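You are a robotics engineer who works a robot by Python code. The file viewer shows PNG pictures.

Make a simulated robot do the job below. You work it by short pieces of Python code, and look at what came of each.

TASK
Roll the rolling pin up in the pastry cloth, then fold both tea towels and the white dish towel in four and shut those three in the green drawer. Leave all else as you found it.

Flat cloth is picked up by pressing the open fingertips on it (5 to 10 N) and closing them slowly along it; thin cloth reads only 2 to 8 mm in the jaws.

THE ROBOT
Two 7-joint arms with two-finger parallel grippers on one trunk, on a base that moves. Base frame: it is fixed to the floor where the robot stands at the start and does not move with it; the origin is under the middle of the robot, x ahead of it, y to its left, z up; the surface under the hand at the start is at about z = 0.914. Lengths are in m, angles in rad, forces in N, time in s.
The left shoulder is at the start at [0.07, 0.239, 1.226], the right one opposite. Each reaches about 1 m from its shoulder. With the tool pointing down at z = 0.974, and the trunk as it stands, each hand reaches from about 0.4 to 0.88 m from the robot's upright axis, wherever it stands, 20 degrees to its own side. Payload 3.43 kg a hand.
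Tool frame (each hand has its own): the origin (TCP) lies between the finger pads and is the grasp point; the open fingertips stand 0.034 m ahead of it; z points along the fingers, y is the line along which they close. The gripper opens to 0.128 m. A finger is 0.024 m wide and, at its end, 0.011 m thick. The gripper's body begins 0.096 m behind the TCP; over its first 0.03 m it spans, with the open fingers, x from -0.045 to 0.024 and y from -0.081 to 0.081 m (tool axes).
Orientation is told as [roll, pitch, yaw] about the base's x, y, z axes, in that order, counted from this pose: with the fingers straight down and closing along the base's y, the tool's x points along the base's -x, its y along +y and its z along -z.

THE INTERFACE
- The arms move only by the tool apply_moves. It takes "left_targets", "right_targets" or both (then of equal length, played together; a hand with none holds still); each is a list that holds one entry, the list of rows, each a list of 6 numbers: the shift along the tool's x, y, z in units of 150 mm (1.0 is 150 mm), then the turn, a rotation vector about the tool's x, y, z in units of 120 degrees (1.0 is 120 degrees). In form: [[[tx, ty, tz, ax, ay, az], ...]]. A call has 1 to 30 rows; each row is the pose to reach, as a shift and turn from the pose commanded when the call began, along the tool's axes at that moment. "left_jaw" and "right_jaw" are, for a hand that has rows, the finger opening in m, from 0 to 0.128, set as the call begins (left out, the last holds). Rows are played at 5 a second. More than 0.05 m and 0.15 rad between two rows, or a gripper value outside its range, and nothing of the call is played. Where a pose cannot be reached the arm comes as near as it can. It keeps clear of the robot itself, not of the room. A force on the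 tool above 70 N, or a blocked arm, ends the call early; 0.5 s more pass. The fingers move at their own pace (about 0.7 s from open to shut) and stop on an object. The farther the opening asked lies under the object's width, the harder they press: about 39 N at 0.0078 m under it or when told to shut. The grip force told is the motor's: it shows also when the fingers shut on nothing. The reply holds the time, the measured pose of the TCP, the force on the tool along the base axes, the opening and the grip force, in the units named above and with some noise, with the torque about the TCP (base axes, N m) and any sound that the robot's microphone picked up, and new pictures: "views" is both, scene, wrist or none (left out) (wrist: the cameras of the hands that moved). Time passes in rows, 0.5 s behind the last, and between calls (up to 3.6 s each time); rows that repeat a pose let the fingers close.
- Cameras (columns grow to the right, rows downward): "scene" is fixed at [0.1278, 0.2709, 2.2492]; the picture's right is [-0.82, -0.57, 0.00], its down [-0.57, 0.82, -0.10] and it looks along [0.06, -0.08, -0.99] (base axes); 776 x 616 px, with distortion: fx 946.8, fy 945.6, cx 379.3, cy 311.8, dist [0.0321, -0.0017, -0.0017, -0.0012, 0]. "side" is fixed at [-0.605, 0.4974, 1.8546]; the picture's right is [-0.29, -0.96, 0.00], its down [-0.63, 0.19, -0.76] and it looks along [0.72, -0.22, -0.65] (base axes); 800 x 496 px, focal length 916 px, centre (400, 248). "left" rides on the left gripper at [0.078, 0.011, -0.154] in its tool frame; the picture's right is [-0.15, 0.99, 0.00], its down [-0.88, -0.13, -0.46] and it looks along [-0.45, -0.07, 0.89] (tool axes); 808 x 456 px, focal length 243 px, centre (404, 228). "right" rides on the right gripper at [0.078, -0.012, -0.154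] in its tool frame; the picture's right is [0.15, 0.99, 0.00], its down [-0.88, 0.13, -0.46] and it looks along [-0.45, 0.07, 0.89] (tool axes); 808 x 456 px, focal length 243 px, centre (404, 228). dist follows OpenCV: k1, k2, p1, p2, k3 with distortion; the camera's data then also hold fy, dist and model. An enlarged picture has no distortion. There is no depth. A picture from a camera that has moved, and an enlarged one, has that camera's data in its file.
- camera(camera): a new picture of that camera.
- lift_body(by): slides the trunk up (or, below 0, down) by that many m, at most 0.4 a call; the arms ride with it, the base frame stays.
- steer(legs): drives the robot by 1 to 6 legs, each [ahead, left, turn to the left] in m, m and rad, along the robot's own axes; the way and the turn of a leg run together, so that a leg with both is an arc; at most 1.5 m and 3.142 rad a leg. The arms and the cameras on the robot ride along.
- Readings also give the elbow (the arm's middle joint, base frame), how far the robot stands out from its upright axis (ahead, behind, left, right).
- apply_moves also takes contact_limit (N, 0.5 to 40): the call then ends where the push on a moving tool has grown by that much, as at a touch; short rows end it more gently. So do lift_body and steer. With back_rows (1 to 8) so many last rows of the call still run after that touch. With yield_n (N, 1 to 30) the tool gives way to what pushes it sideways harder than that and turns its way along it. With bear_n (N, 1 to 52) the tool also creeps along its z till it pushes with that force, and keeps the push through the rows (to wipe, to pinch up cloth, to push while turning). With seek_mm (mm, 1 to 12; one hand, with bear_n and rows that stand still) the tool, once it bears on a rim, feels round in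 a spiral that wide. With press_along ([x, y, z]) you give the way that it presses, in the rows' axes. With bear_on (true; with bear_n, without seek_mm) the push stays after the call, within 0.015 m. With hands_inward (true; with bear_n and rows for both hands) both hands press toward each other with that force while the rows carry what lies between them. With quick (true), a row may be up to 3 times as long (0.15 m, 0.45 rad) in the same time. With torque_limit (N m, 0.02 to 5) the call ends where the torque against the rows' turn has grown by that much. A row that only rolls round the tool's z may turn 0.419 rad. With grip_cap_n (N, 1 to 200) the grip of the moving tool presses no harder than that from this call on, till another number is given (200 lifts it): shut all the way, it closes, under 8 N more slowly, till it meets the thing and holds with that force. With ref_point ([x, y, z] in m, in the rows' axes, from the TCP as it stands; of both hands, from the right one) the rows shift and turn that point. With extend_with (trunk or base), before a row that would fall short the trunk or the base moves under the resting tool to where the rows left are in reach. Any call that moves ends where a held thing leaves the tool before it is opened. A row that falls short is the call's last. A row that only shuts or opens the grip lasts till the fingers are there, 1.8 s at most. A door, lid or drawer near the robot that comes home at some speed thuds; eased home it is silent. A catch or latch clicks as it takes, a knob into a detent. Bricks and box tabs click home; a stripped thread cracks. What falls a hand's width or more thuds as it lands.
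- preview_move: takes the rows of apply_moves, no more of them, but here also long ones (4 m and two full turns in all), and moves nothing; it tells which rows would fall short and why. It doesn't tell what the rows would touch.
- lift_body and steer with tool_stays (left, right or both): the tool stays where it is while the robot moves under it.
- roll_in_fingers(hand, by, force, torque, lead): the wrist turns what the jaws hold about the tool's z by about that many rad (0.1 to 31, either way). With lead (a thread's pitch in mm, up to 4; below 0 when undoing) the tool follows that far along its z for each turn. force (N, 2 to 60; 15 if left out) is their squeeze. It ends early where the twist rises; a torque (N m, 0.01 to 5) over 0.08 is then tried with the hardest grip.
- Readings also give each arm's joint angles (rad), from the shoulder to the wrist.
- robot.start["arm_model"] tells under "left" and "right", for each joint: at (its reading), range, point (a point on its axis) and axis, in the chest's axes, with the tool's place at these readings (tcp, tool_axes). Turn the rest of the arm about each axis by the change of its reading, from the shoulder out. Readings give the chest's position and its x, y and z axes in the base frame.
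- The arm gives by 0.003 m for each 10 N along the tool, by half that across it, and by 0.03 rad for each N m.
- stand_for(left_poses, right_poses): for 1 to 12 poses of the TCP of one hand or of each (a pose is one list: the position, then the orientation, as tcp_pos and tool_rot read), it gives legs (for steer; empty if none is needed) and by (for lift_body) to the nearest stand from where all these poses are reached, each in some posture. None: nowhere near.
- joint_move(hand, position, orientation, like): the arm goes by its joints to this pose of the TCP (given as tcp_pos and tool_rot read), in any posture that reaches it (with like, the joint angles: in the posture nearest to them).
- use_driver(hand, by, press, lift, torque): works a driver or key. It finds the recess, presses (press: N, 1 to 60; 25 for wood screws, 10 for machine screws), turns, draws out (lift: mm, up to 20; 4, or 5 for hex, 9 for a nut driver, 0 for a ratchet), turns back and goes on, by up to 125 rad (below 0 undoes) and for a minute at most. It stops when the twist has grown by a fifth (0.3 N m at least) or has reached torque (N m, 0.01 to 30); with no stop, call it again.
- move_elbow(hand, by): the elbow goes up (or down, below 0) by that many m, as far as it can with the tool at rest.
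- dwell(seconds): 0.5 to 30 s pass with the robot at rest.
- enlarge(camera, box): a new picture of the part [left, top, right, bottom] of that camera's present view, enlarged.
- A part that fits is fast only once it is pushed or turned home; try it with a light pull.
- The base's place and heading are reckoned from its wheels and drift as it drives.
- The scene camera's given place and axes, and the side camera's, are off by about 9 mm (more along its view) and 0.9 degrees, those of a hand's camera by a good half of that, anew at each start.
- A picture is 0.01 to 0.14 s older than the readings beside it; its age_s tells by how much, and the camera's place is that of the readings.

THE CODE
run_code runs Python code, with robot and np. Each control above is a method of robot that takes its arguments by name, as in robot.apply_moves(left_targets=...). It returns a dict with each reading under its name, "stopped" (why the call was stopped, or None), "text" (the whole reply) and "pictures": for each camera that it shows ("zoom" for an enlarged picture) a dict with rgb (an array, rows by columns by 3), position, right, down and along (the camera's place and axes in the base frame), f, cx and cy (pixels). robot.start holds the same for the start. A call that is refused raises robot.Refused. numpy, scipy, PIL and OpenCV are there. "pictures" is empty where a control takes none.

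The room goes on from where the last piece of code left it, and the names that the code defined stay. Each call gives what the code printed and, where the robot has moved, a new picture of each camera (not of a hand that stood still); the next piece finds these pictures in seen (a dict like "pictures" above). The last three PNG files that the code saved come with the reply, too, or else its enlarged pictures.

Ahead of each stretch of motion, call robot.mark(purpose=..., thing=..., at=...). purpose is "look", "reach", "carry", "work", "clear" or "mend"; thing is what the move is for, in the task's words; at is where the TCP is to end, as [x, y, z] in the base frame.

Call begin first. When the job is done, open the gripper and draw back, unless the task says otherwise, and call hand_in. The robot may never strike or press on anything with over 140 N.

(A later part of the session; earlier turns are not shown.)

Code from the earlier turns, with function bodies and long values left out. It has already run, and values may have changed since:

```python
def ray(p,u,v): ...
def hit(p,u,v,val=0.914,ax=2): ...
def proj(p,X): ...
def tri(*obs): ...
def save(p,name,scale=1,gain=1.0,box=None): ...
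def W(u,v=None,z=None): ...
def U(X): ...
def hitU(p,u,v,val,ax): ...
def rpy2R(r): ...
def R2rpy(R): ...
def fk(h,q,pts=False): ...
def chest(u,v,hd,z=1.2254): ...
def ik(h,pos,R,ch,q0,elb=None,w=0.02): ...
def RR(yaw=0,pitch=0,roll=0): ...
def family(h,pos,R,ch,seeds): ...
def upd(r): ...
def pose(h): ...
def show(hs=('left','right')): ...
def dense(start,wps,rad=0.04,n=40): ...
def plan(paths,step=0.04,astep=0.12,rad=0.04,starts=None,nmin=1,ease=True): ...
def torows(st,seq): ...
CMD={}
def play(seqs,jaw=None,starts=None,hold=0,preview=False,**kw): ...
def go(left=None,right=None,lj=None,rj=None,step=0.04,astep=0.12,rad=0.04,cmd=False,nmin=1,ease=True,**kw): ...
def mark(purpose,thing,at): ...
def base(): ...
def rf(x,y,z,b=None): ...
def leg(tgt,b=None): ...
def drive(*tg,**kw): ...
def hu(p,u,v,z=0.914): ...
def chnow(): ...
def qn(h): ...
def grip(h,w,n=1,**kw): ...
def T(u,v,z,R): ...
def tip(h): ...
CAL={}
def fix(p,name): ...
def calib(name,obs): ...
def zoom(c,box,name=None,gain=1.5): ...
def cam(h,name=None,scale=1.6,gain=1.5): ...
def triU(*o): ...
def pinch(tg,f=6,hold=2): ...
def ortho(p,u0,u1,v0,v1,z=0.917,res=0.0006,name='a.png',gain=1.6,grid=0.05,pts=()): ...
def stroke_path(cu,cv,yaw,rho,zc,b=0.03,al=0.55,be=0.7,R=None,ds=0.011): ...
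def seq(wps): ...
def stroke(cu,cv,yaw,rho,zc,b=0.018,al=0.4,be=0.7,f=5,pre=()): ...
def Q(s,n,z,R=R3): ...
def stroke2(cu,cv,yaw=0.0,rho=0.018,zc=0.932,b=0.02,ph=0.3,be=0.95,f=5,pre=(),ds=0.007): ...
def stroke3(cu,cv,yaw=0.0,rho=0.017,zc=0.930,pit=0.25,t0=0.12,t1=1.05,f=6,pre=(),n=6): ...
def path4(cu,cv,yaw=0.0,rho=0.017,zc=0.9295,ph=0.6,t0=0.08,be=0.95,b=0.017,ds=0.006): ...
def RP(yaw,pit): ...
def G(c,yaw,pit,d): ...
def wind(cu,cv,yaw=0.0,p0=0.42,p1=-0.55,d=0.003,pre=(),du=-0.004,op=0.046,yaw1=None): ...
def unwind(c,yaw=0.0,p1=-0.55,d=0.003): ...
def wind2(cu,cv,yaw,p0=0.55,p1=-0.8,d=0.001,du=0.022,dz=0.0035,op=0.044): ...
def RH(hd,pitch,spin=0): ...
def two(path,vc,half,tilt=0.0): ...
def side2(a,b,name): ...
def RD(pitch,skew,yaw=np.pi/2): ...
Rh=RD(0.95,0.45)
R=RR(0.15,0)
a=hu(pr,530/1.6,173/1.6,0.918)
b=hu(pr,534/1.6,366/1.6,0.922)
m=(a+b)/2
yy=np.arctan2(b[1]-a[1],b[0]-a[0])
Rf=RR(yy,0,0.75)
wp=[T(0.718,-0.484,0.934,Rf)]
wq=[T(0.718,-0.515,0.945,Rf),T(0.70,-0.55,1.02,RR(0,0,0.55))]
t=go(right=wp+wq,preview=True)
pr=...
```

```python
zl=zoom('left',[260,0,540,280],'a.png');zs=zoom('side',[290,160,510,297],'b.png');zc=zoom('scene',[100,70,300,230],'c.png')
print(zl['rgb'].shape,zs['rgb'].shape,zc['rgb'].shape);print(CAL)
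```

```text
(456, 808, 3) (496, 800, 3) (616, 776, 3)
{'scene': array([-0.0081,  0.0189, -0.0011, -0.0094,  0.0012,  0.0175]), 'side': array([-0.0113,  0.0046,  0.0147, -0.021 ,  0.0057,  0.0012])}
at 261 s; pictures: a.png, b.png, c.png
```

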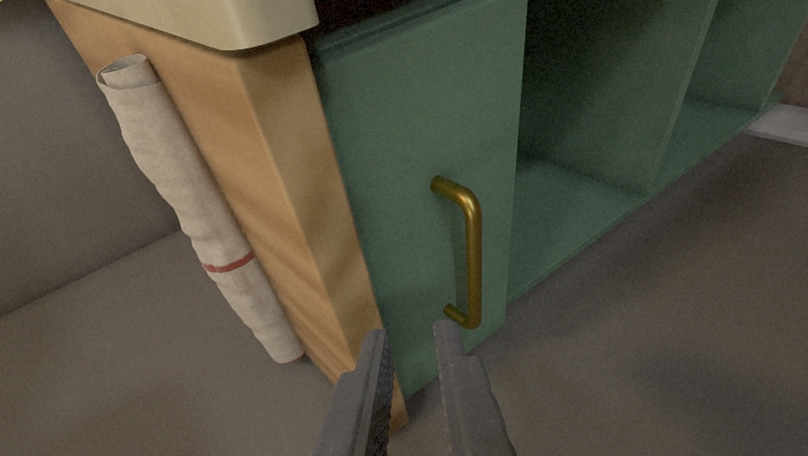

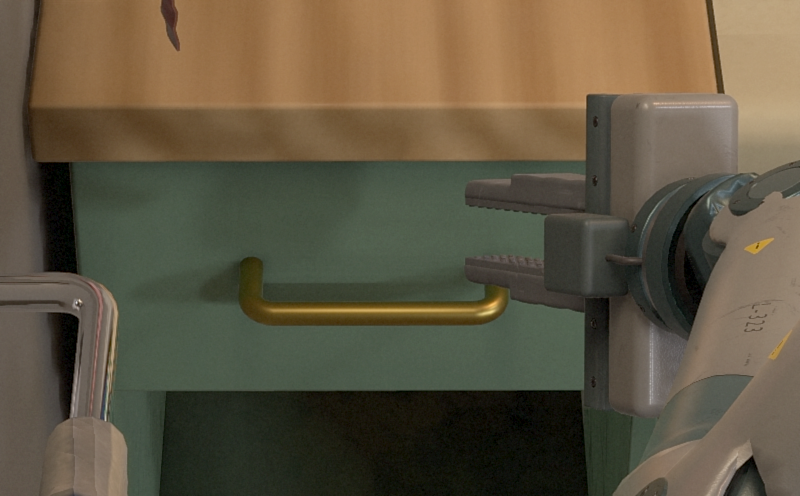

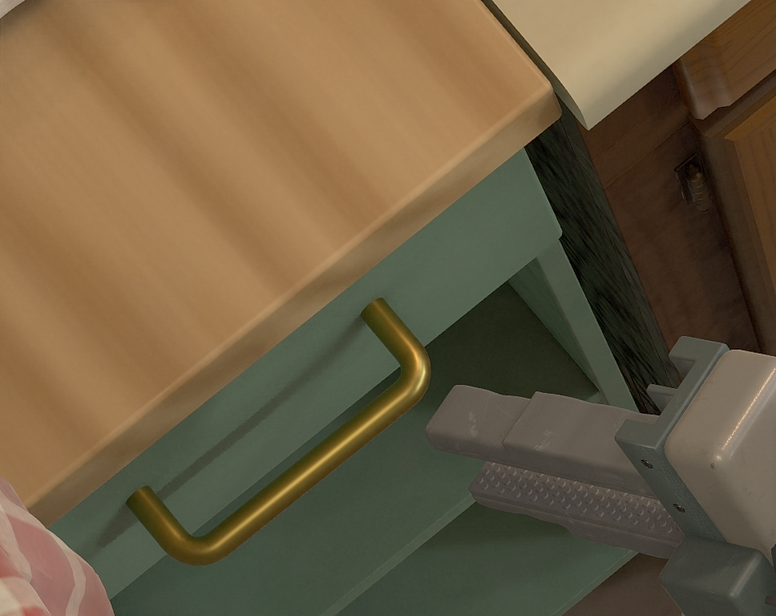

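```python
p,R=pose('left');w=0.022
def ft(x,y,z=0.034):return U(p+R@np.array([x,y,z]))
print('pred upper tip',ft(0,-0.0165),proj(zs,W(ft(0,-0.0165))),proj(zc,W(ft(0,-0.0165))),proj(zl,W(ft(0.012,-0.0165))))
print('pred lower tip',ft(0,0.0165),proj(zs,W(ft(0,0.0165))),proj(zc,W(ft(0,0.0165))),proj(zl,W(ft(0.012,0.0165))))
cc=hu(zl,233,57,0.914);print('corner by left',cc,'by scene',hu(zc,553,88,0.914))
# shift of the room in today's odometry, fitted together with the points
obs={'footR':[(zl,436,184),(zc,372,309)],'footL':[(zl,449,311),(zs,251,264),(zc,139,497)],'bendR':[(zl,472,203),(zs,494,311),(zc,415,380)],'bendL':[(zl,471,321),(zs,257,311),(zc,195,552)],
     'drBR':[(zc,562,238)],'drBL':[(zl,505,323),(zs,88,390)]}
for k,o in obs.items():
    if len(o)>1:print(k,triU(*o),triU(*o[1:]) if len(o)>2 else '')
```

```text
pred upper tip [0.4298 0.2589 0.9208] [497.0975 176.6399] [424.5233 387.721 ] [375.6654 322.8386]
pred lower tip [0.4104 0.2588 0.8941] [495.6464 249.3715] [466.3794 444.0003] [441.2803 313.5925]
corner by left [0.5007 0.1485 0.914 ] by scene [0.4943 0.1501 0.914 ]
footR (array([0.5044, 0.25  , 0.8108]), [0.0042, 0.0042]) 
footL (array([0.5034, 0.3736, 0.8057]), [0.0061, 0.0024, 0.0047]) (array([0.4972, 0.3746, 0.8097]), [0.0009, 0.0009])
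bendR (array([0.473 , 0.2551, 0.805 ]), [0.006, 0.0019, 0.0044]) (array([0.4681, 0.2567, 0.8074]), [0.0002, 0.0002])
bendL (array([0.474 , 0.3693, 0.8024]), [0.0088, 0.0032, 0.0063]) (array([0.4665, 0.3705, 0.8059]), [0.0007, 0.0007])
drBL (array([0.5136, 0.4621, 0.714 ]), [0.0035, 0.0035])
at 261 s; pictures: none, as the robot has not moved
```

```python
raw=lambda z,c:(lambda q:(q.pop('fixed',None),q)[1])(dict(z))
X1,e1=triU((zs,466,193),(zc,441,410));X2,e2=triU((zs,466,268),(zc,481,478))
print(X1,e1,ft(0,-0.0165)-X1,X2,e2,ft(0,0.0165)-X2)
```

```text
[0.4195 0.266  0.9195] [0.0069, 0.0069] [ 0.0103 -0.0072  0.0013] [0.3963 0.2674 0.8948] [0.0049, 0.0049] [ 0.0142 -0.0085 -0.0007]
at 261 s; pictures: none, as the robot has not moved
```

```python
ds=(30,-17);dc=(-16,-28)
def S(x,y):return (zs,x+ds[0],y+ds[1])
def C(x,y):return (zc,x+dc[0],y+dc[1])
for k,o in {'footR':[(zl,436,184),C(372,309)],'footL':[(zl,449,311),S(251,264),C(139,497)],'bendR':[(zl,472,203),S(494,311),C(415,380)],'bendL':[(zl,471,321),S(257,311),C(195,552)],'drBL':[(zl,505,323),S(88,390)],'corner':[(zl,233,57),C(553,88)]}.items():print(k,triU(*o))
print(hitU(*C(562,238),0.512,0),hitU(zl,316,55,0.512,0))
```

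```text
footR (array([0.5154, 0.2515, 0.8058]), [0.0009, 0.0009])
footL (array([0.5083, 0.367 , 0.8108]), [0.0026, 0.0058, 0.0051])
bendR (array([0.4783, 0.2493, 0.8096]), [0.0028, 0.0073, 0.0062])
bendL (array([0.4788, 0.3626, 0.8078]), [0.0006, 0.0055, 0.0053])
drBL (array([0.5052, 0.4449, 0.7294]), [0.0003, 0.0003])
corner (array([0.5071, 0.1489, 0.9122]), [0.0009, 0.0009])
[0.512  0.1666 0.7429] [0.512  0.1602 0.8727]
at 261 s; pictures: none, as the robot has not moved
```

```python
bar=np.array([0.475,0.302,0.807]);az=U(Rh[:,2])
wp=[T(*(bar-0.025*az),Rh)]
print(go(left=wp,preview=True))
mark('reach','green drawer',T(*(bar+0.016*az),Rh)[0])
go(left=wp,lj=0.028,cmd=True,step=0.03);show(['left'])
zl2=zoom('left',[300,90,500,270],'a.png')
```

```text
every row is in reach
left tcp [0.4314 0.2754 0.8347] z-ax [ 0.728  0.435 -0.53 ] y-ax [-0.588 -0.002 -0.809] F [-3.3 -0.3 -1.5] w 0.028 grip 0.0 elb [-0.05   0.152  1.099] q [-0.642, 0.478, 0.171, 1.822, -0.518, -0.515, 2.534]
base [ 0.0714 -0.2934] -0.019 chest z 1.4208 t 263.5
  > left joints allow a turn about the tool's z of: [6.283, -2.443]
at 263 s; pictures: scene, left, side, a.png
```

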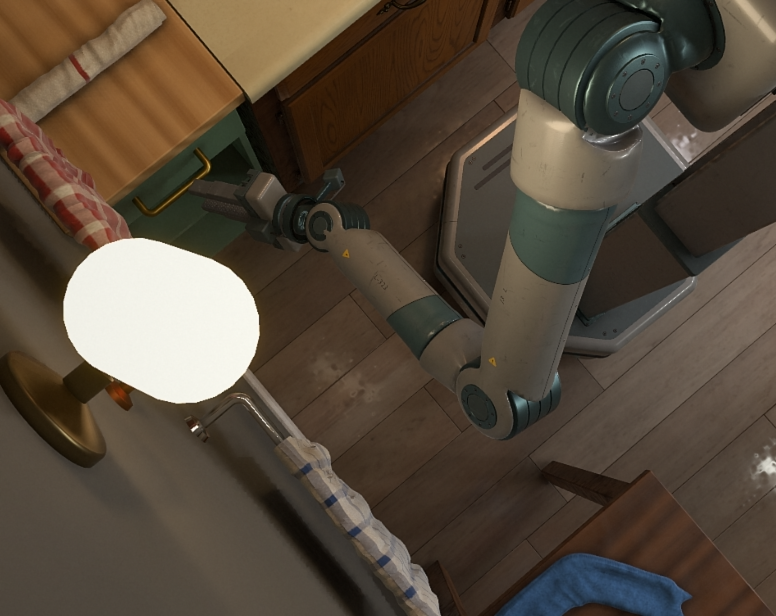

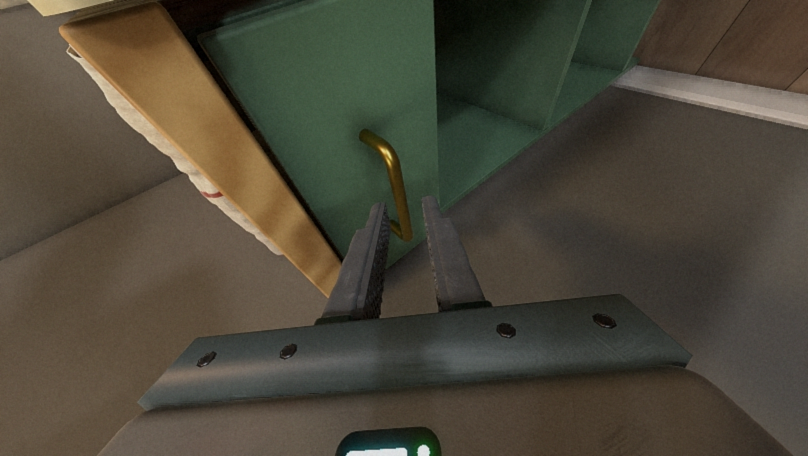

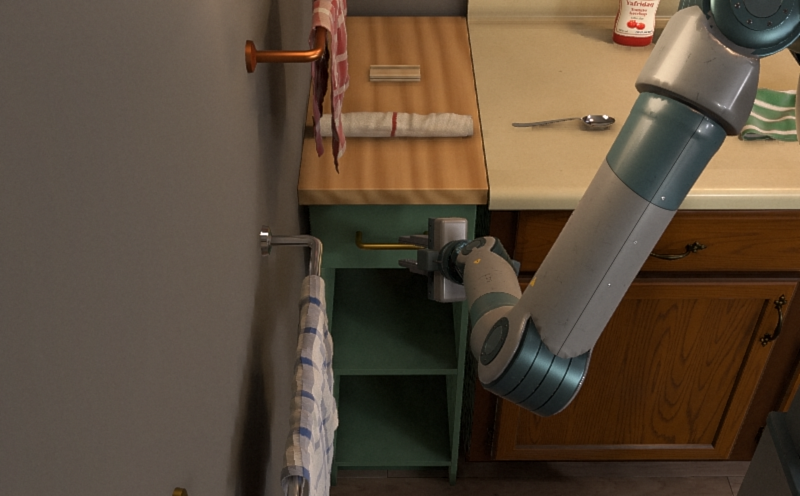

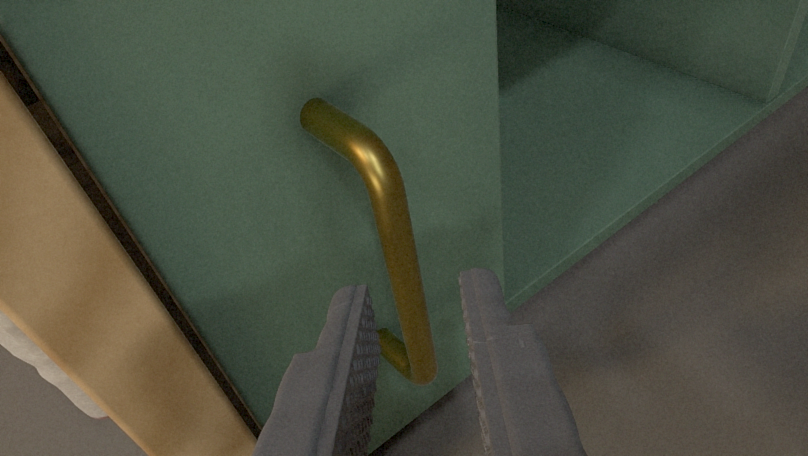

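```python
print(triU((zl,436,184),(zl2,314,115)),triU((zl,472,203),(zl2,378,160)),triU((zl,471,321),(zl2,423,372)))
wp=[T(*(bar+0.018*az),Rh),T(*(bar+0.018*az-np.array([0.30,0,0])),Rh)]
print(go(left=wp,preview=True))
Rh2=RD(0.95,0.75)
wp=[T(*(bar+0.018*az),Rh),T(*(bar+0.018*U(Rh2[:,2])-np.array([0.30,0,0])),Rh2)]
print(go(left=wp,preview=True))
r=robot.preview_move(left_targets=[[[0,0,0.1,0,0,0]]]);print(r.keys())
```

```text
(array([0.513 , 0.2505, 0.8071]), [0.0003, 0.0003]) (array([0.4784, 0.252 , 0.8068]), [0.0005, 0.0005]) (array([0.4797, 0.3651, 0.8068]), [0.0009, 0.0009])
every row is in reach
every row is in reach
dict_keys(['stopped', 'text', 'every row is in reach', 'pictures'])
at 263 s; pictures: scene, side
```

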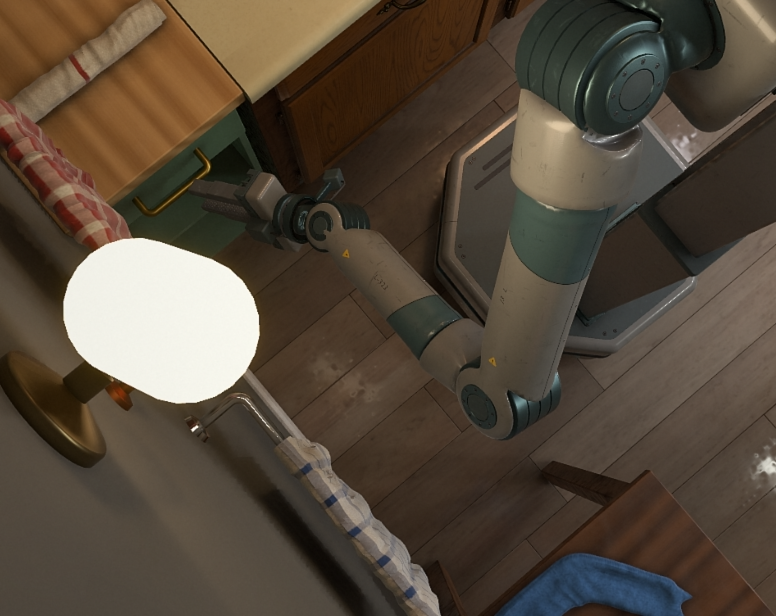

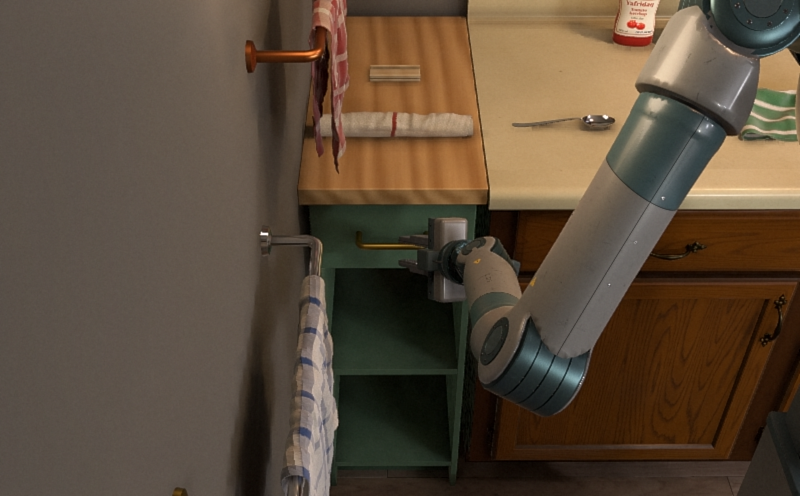

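```python
bar=np.array([0.476,0.304,0.807])
go(left=[T(*(bar+0.017*az),Rh)],cmd=True,step=0.02)
grip('left',0.0,grip_cap_n=60);show(['left'])
mark('work','green drawer',T(*(bar+0.017*az-np.array([0.2,0,0])),Rh)[0])
go(left=[T(*(bar+0.017*az-np.array([0.2,0,0])),Rh)],cmd=True,step=0.022,yield_n=8);show(['left'])
zoom('scene',[60,40,400,310],'a.png')
```

```text
left tcp [0.4658 0.2962 0.8161] z-ax [ 0.732  0.434 -0.526] y-ax [-0.582 -0.005 -0.814] F [-0.2 -0.4  4.8] w 0.0116 grip 38.4 elb [-0.013  0.161  1.086] q [-0.539, 0.508, 0.145, 1.693, -0.506, -0.469, 2.546]
base [ 0.0716 -0.2934] -0.019 chest z 1.4213 t 265.4
  > left joints allow a turn about the tool's z of: [6.283, -2.618]
left tcp [0.2651 0.2949 0.8162] z-ax [ 0.736  0.426 -0.526] y-ax [-0.579 -0.007 -0.815] F [ 0.5 -1.9  0.6] w 0.0116 grip 39.3 elb [-0.152  0.059  1.134] q [-0.878, 0.218, 0.463, 1.752, -0.606, -0.07, 2.499]
base [ 0.0715 -0.2935] -0.019 chest z 1.4212 t 268.2
  > left joints allow a turn about the tool's z of: [6.283, -2.793]
at 268 s; pictures: scene, left, side, a.png
```

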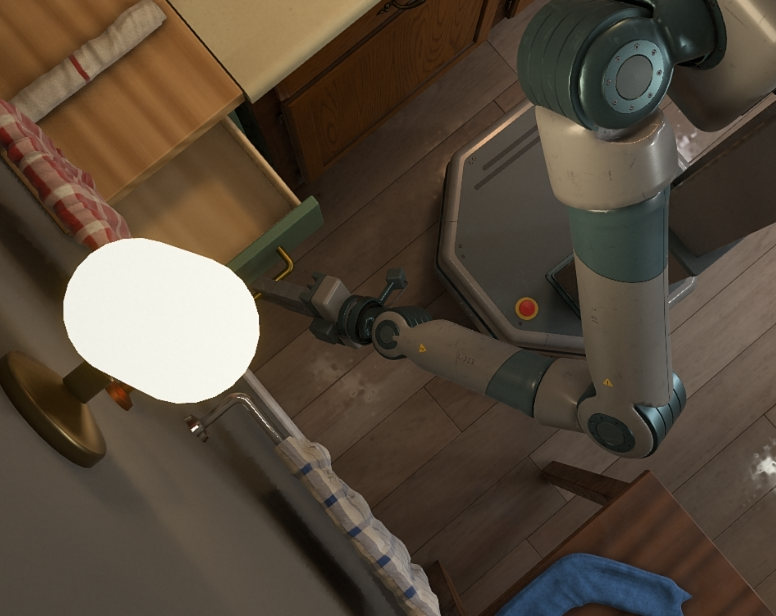

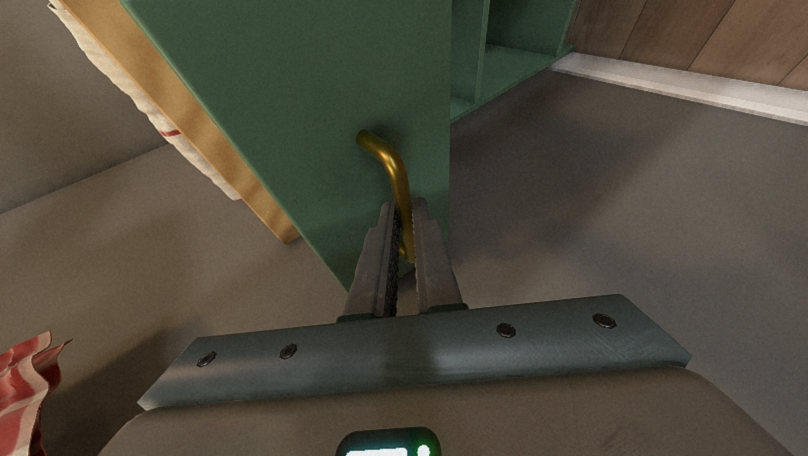

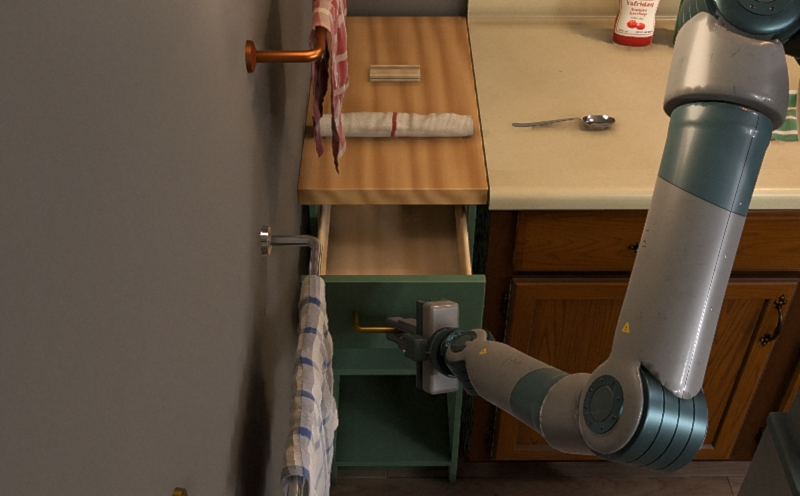

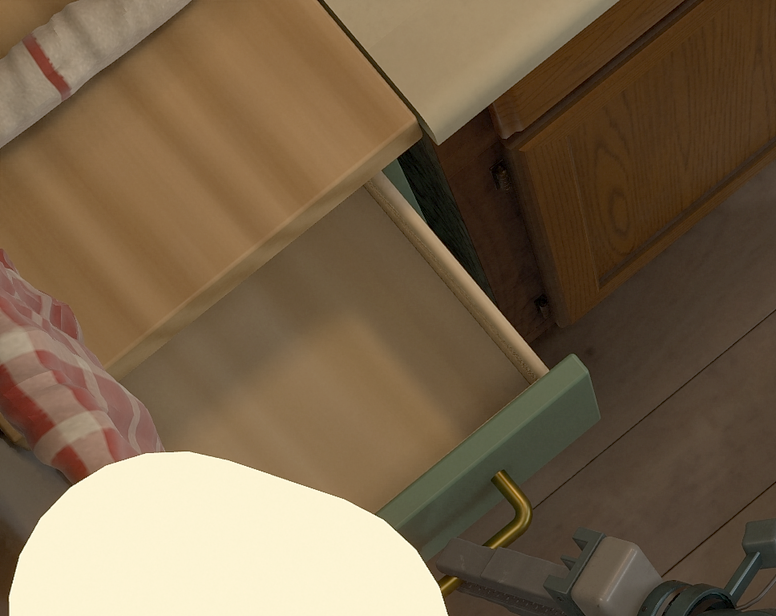

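```python
p0=tip('left')
wp=[T(*(p0-np.array([0.15,0,0])),Rh)]
t=go(left=wp,preview=True);print(t)
mark('work','green drawer',wp[0][0])
go(left=wp,step=0.012,yield_n=8,contact_limit=15);show(['left'])
zs=zoom('side',[280,180,520,330],'a.png');zc=zoom('scene',[60,70,400,340],'b.png')
```

```text
every row is in reach
STOPPED stopped in row 12 (left hand): the force on the tool changed by as much as was asked; the commanded pose now lies on the row's line, as far along as the tool got
left tcp [0.1554 0.294  0.816 ] z-ax [ 0.742  0.426 -0.518] y-ax [-0.569 -0.008 -0.822] F [ 5.4 -2.3 -1.6] w 0.0116 grip 38.9 elb [-0.189 -0.002  1.158] q [-0.967, 0.063, 0.627, 1.662, -0.56, 0.232, 2.395]
base [ 0.0714 -0.2935] -0.017 chest z 1.4211 t 273.7
  > left joints allow a turn about the tool's z of: [4.887, -2.094]
  > stopped in row 12 (left hand): the force on the tool changed by as much as was asked; the commanded pose now lies on the row's line, as far along as the tool got
at 274 s; pictures: scene, left, side, a.png, b.png
```

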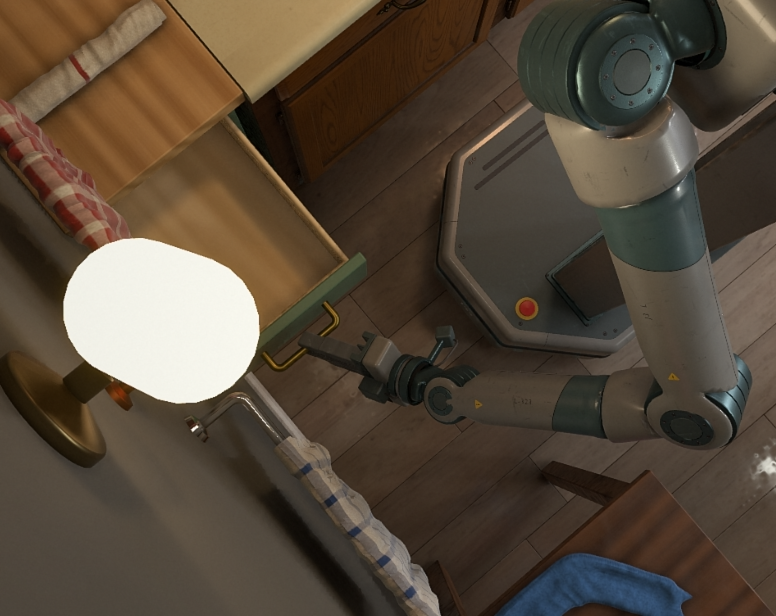

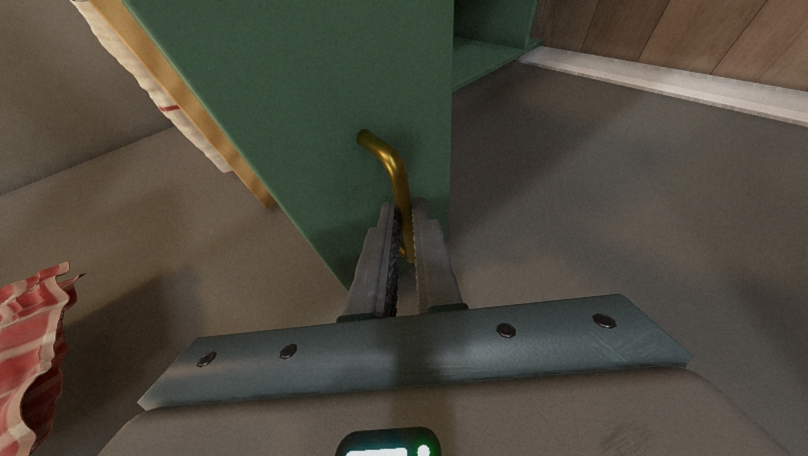

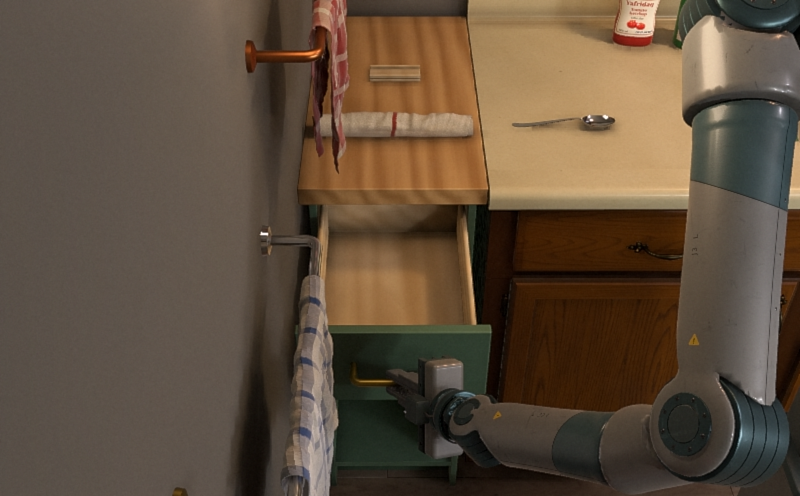

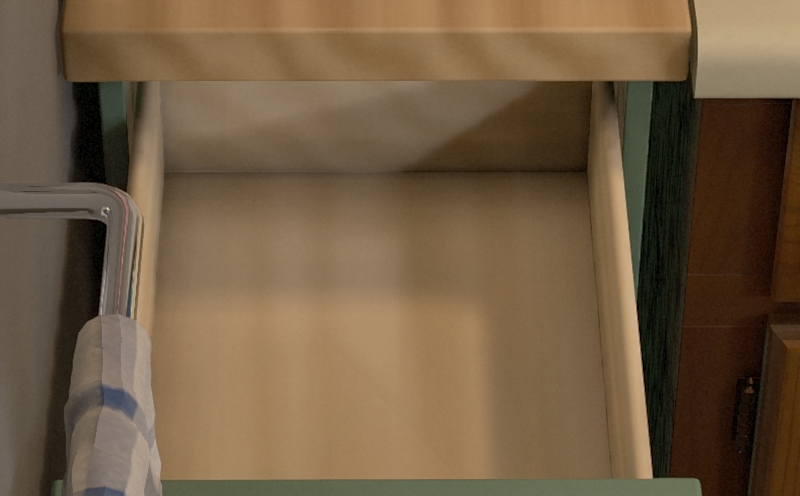

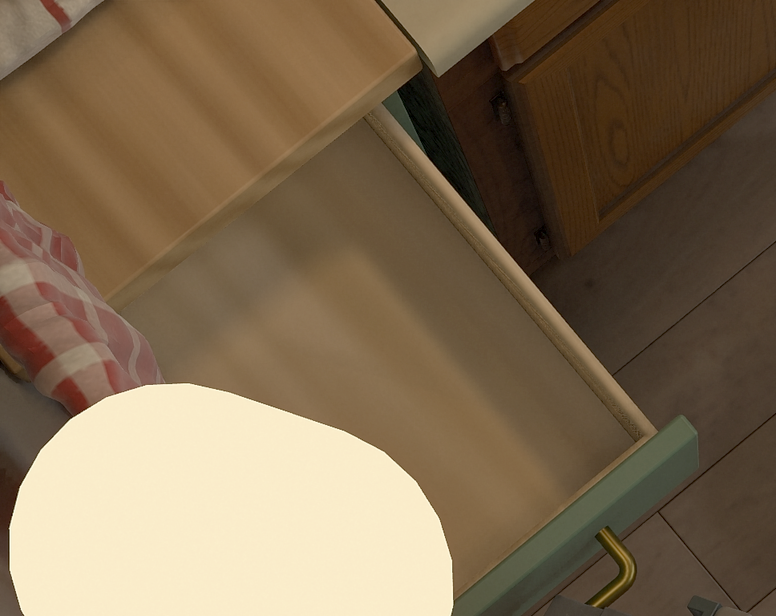

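```python
SH=np.array([0.008,-0.007,0])
for z in(0.745,0.755,0.765):print(z,hu(zs,163,172,z)+SH,hu(zs,587,172,z)+SH,hu(zs,612,478,z)+SH)
for z in(0.84,0.85,0.86):print('rim',z,hu(zs,632,478,z)+SH,hu(zs,652,478,z)+SH,hu(zc,640,441,z)+SH,hu(zc,655,431,z)+SH)
print('front top',hu(zs,698,479,0.873)+SH,hu(zc,683,415,0.873)+SH,hu(zs,53,482,0.873)+SH)
print(tip('left'))
```

```text
0.745 [0.5832 0.431  0.745 ] [0.5902 0.189  0.745 ] [0.3469 0.184  0.745 ]
0.755 [0.5713 0.4297 0.755 ] [0.5783 0.1899 0.755 ] [0.3371 0.1849 0.755 ]
0.765 [0.5594 0.4285 0.765 ] [0.5663 0.1909 0.765 ] [0.3274 0.1859 0.765 ]
rim 0.84 [0.2544 0.1837 0.84  ] [0.2546 0.1743 0.84  ] [0.2257 0.1799 0.84  ] [0.2249 0.1679 0.84  ]
rim 0.85 [0.2446 0.1847 0.85  ] [0.2448 0.1755 0.85  ] [0.2244 0.1807 0.85  ] [0.2236 0.1687 0.85  ]
rim 0.86 [0.2348 0.1858 0.86  ] [0.2351 0.1766 0.86  ] [0.2231 0.1814 0.86  ] [0.2223 0.1696 0.86  ]
front top [0.2223 0.1573 0.873 ] [0.2177 0.1498 0.873 ] [0.2126 0.4481 0.873 ]
[0.1806 0.3085 0.7984]
at 274 s; pictures: none, as the robot has not moved
```

```python
p0=tip('left')
Rp=RR(0.08,0)
wp=[T(*(p0-0.045*az),Rh),T(0.24,0.27,0.93,RD(0.6,0.35)),T(0.50,0.10,1.0,RR(0.9,0.2)),T(0.70,-0.24,1.01,RR(0.2,0.0)),T(0.722,-0.31,0.985,Rp)]
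t=go(left=wp,preview=True);print(t)
if 'short' not in t:
    mark('clear','green drawer',wp[0][0])
    CMD.pop('left',None);grip('left',0.028,grip_cap_n=200)
    mark('reach','green striped tea towel',wp[-1][0])
    go(left=wp,rad=0.05,astep=0.13,step=0.045,cmd=True);show(['left'])
    pl=cam('left');zoom('left',[200,60,600,300],'c.png');ortho(pl,0.58,0.84,-0.56,-0.24,z=0.925,name='b.png',res=0.0004,grid=0.02)
```

```text
every row is in reach
left tcp [ 0.7222 -0.3103  1.0152] z-ax [-0.007  0.003 -1.   ] y-ax [-0.083  0.997  0.004] F [-1.   0.1 -0.6] w 0.0276 grip 0.1 elb [ 0.53  -0.029  1.23 ] q [1.08, 0.145, -1.208, 1.314, 1.026, -1.696, 1.147]
base [ 0.0714 -0.2934] -0.019 chest z 1.4209 t 283.0
  > left joints allow a turn about the tool's z of: [4.189, -2.269]
at 283 s; pictures: scene, left, side, c.png, b.png
```

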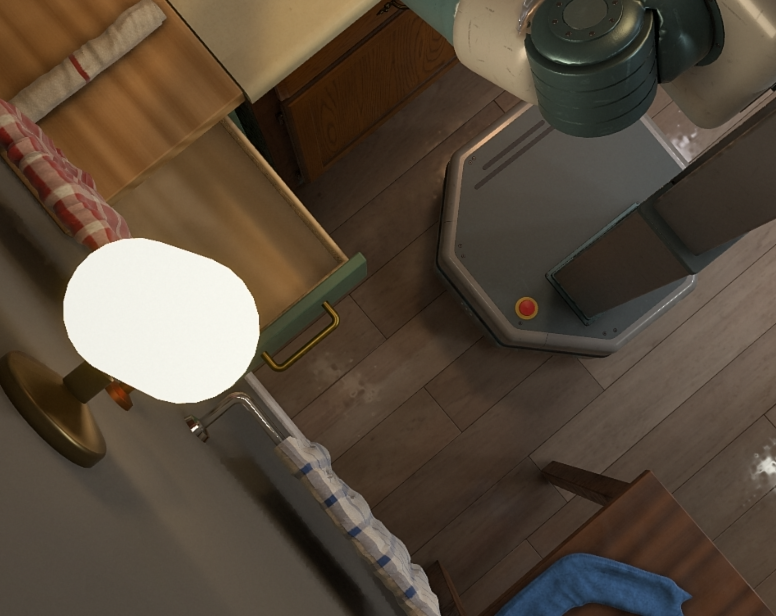

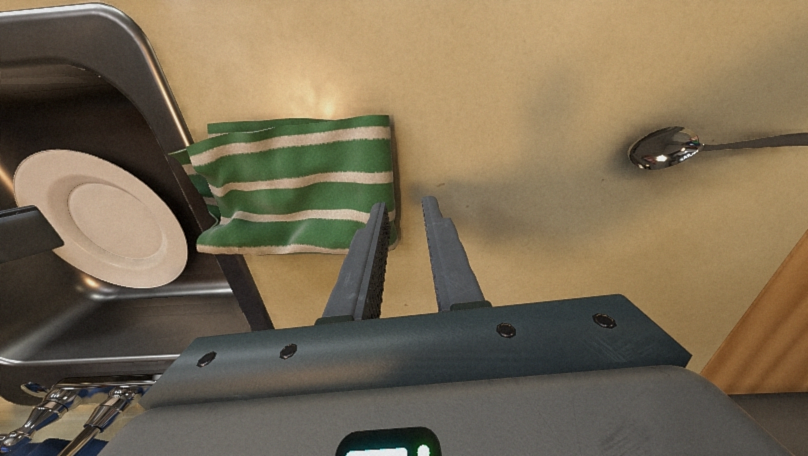

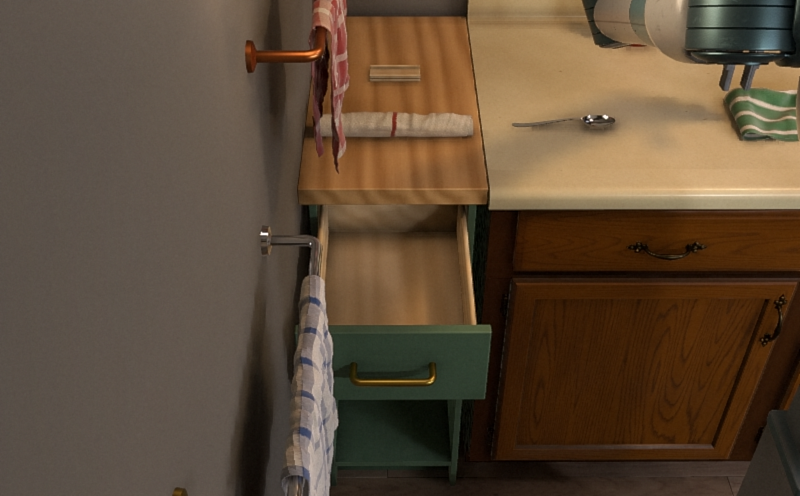

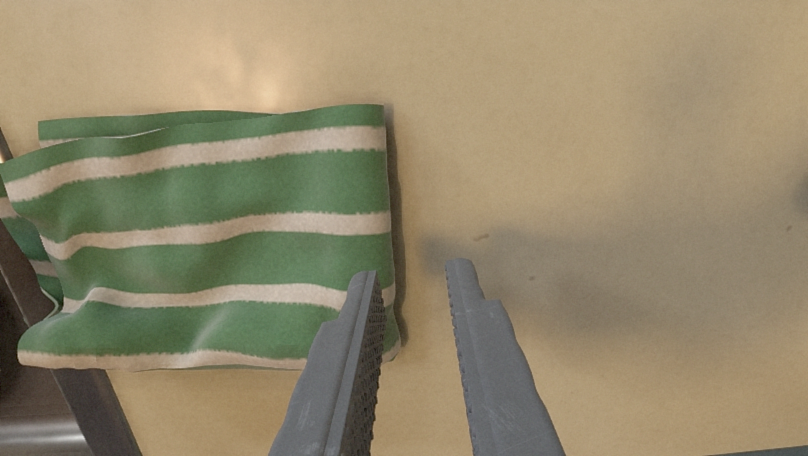

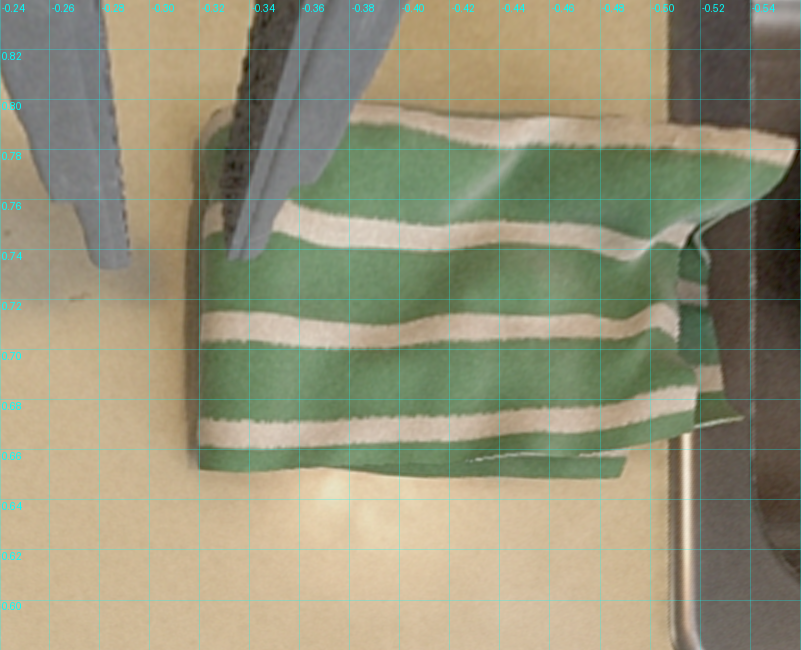

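```python
Rp=RR(0.0,0)
mark('reach','green striped tea towel',T(0.723,-0.339,0.924,Rp)[0])
go(left=[T(0.723,-0.339,0.962,Rp),T(0.723,-0.339,0.9245,Rp)],lj=0.047,cmd=True,step=0.018,rad=0.015);show(['left'])
zoom('left',[250,100,550,280],'a.png')
grip('left',0.0,grip_cap_n=35);show(['left'])
zoom('left',[250,100,550,280],'b.png');zoom('side',[690,70,800,150],'c.png')
```

```text
left tcp [ 0.7228 -0.3386  0.9551] z-ax [-0.005  0.002 -1.   ] y-ax [0.002 1.    0.002] F [-0.8 -0.   0.2] w 0.0468 grip 0.0 elb [ 0.522 -0.063  1.212] q [1.038, 0.066, -1.271, 1.157, 0.984, -1.573, 1.026]
base [ 0.0714 -0.2934] -0.019 chest z 1.422 t 284.7
  > left joints allow a turn about the tool's z of: [4.014, -2.443]
left tcp [ 0.723  -0.3387  0.9557] z-ax [-0.002  0.002 -1.   ] y-ax [-0.     1.     0.002] F [-0.6  0.3  1.8] w 0.0032 grip 39.1 elb [ 0.521 -0.062  1.212] q [1.038, 0.068, -1.271, 1.161, 0.983, -1.571, 1.028]
base [ 0.0714 -0.2934] -0.019 chest z 1.422 t 286.5
  > left joints allow a turn about the tool's z of: [4.014, -2.443]
at 287 s; pictures: scene, left, side, a.png, b.png, c.png
```

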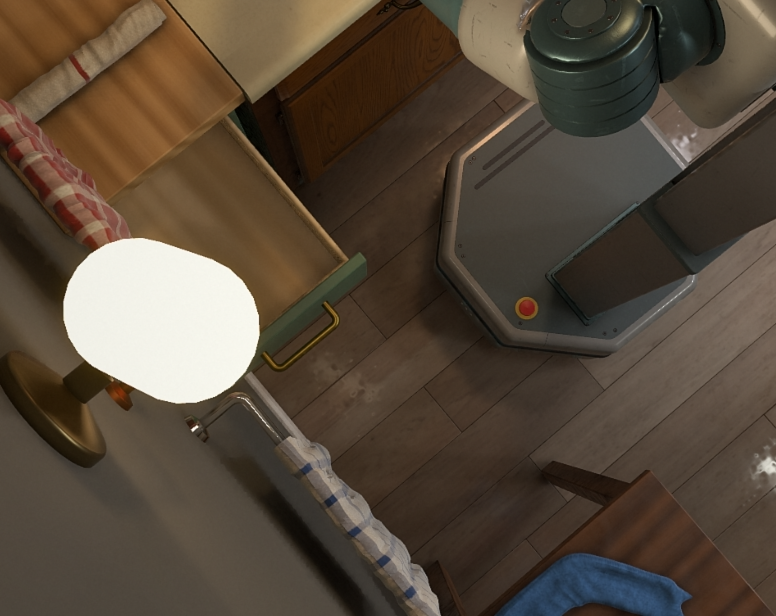

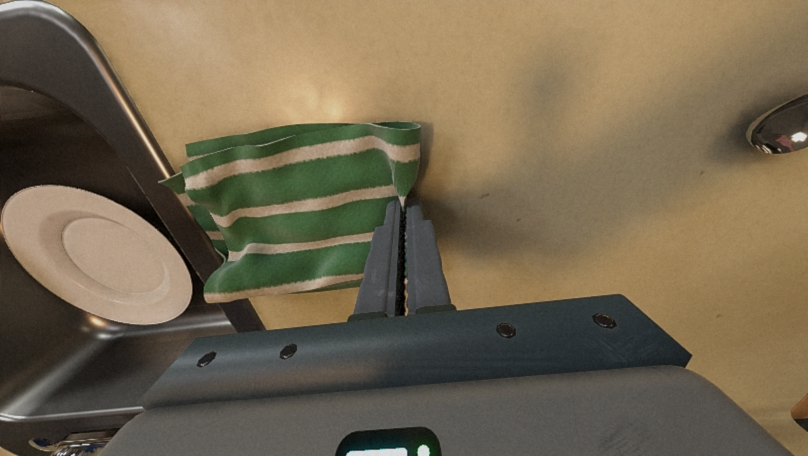

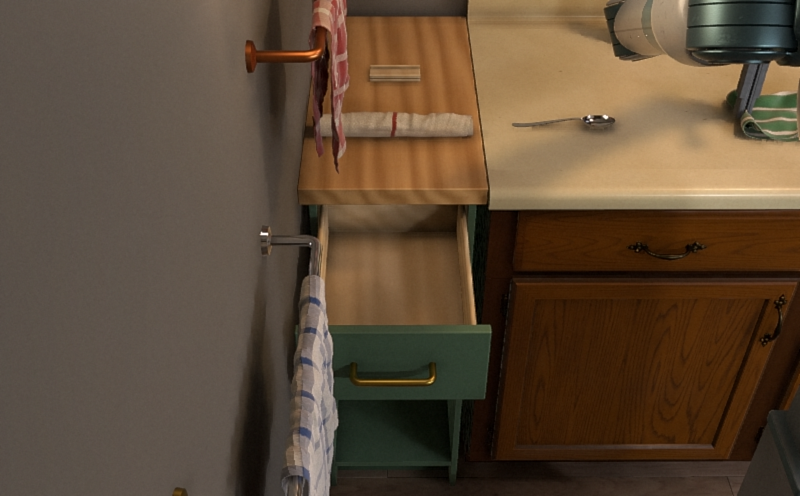

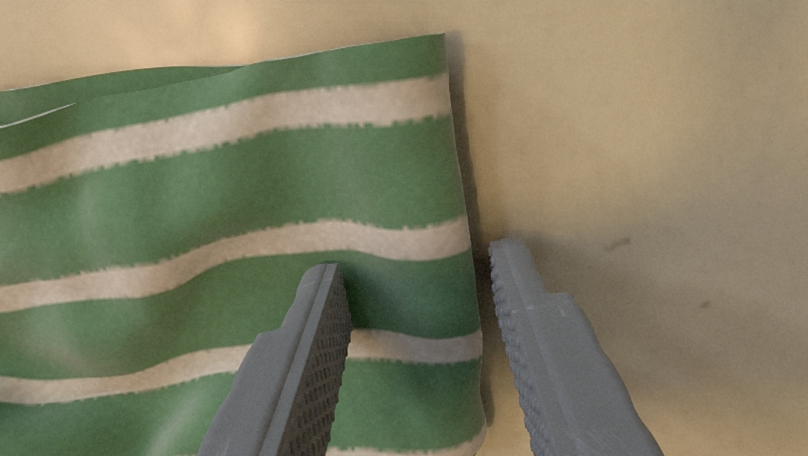

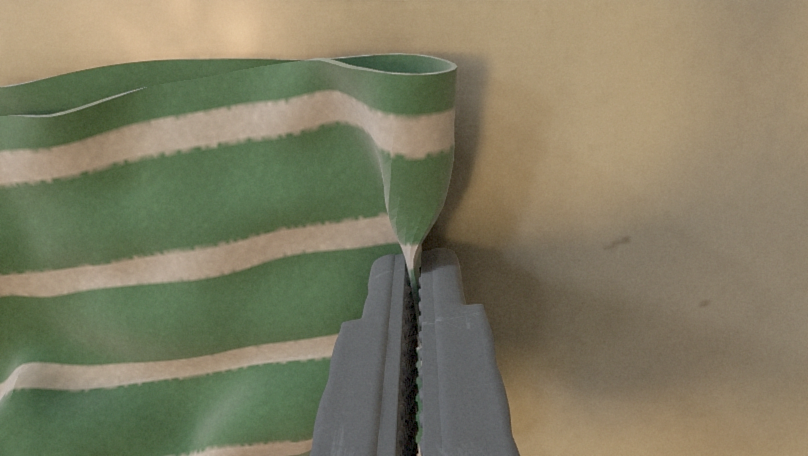

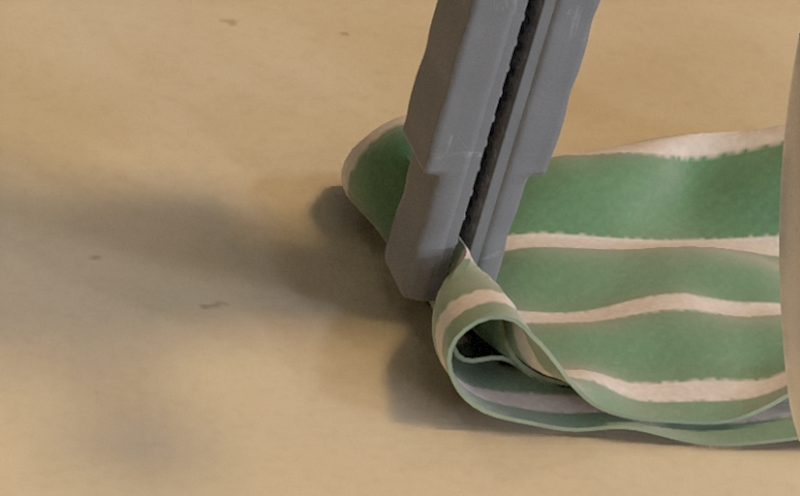

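```python
wp=[T(0.715,-0.345,1.02,RR(0,0.05)),T(0.66,-0.27,1.135,RR(0.15,0.12))]
mark('carry','green striped tea towel',T(0.29,0.285,0.77,RR(np.pi/2,0.2))[0])
go(left=wp,cmd=True,step=0.03);show(['left'])
pr=cam('right','right.png');zoom('side',[600,0,800,150],'c.png')
```

```text
left tcp [ 0.6567 -0.27    1.1657] z-ax [ 0.113 -0.001 -0.994] y-ax [-0.148  0.989 -0.018] F [-0.4 -0.8 -1.2] w 0.0032 grip 38.6 elb [0.555 0.058 1.346] q [1.37, 0.354, -1.356, 1.829, 1.306, -1.74, 1.588]
base [ 0.0714 -0.2934] -0.019 chest z 1.4207 t 289.1
  > left joints allow a turn about the tool's z of: [4.538, -1.396]
at 291 s; pictures: scene, left, side, right.png, c.png
```

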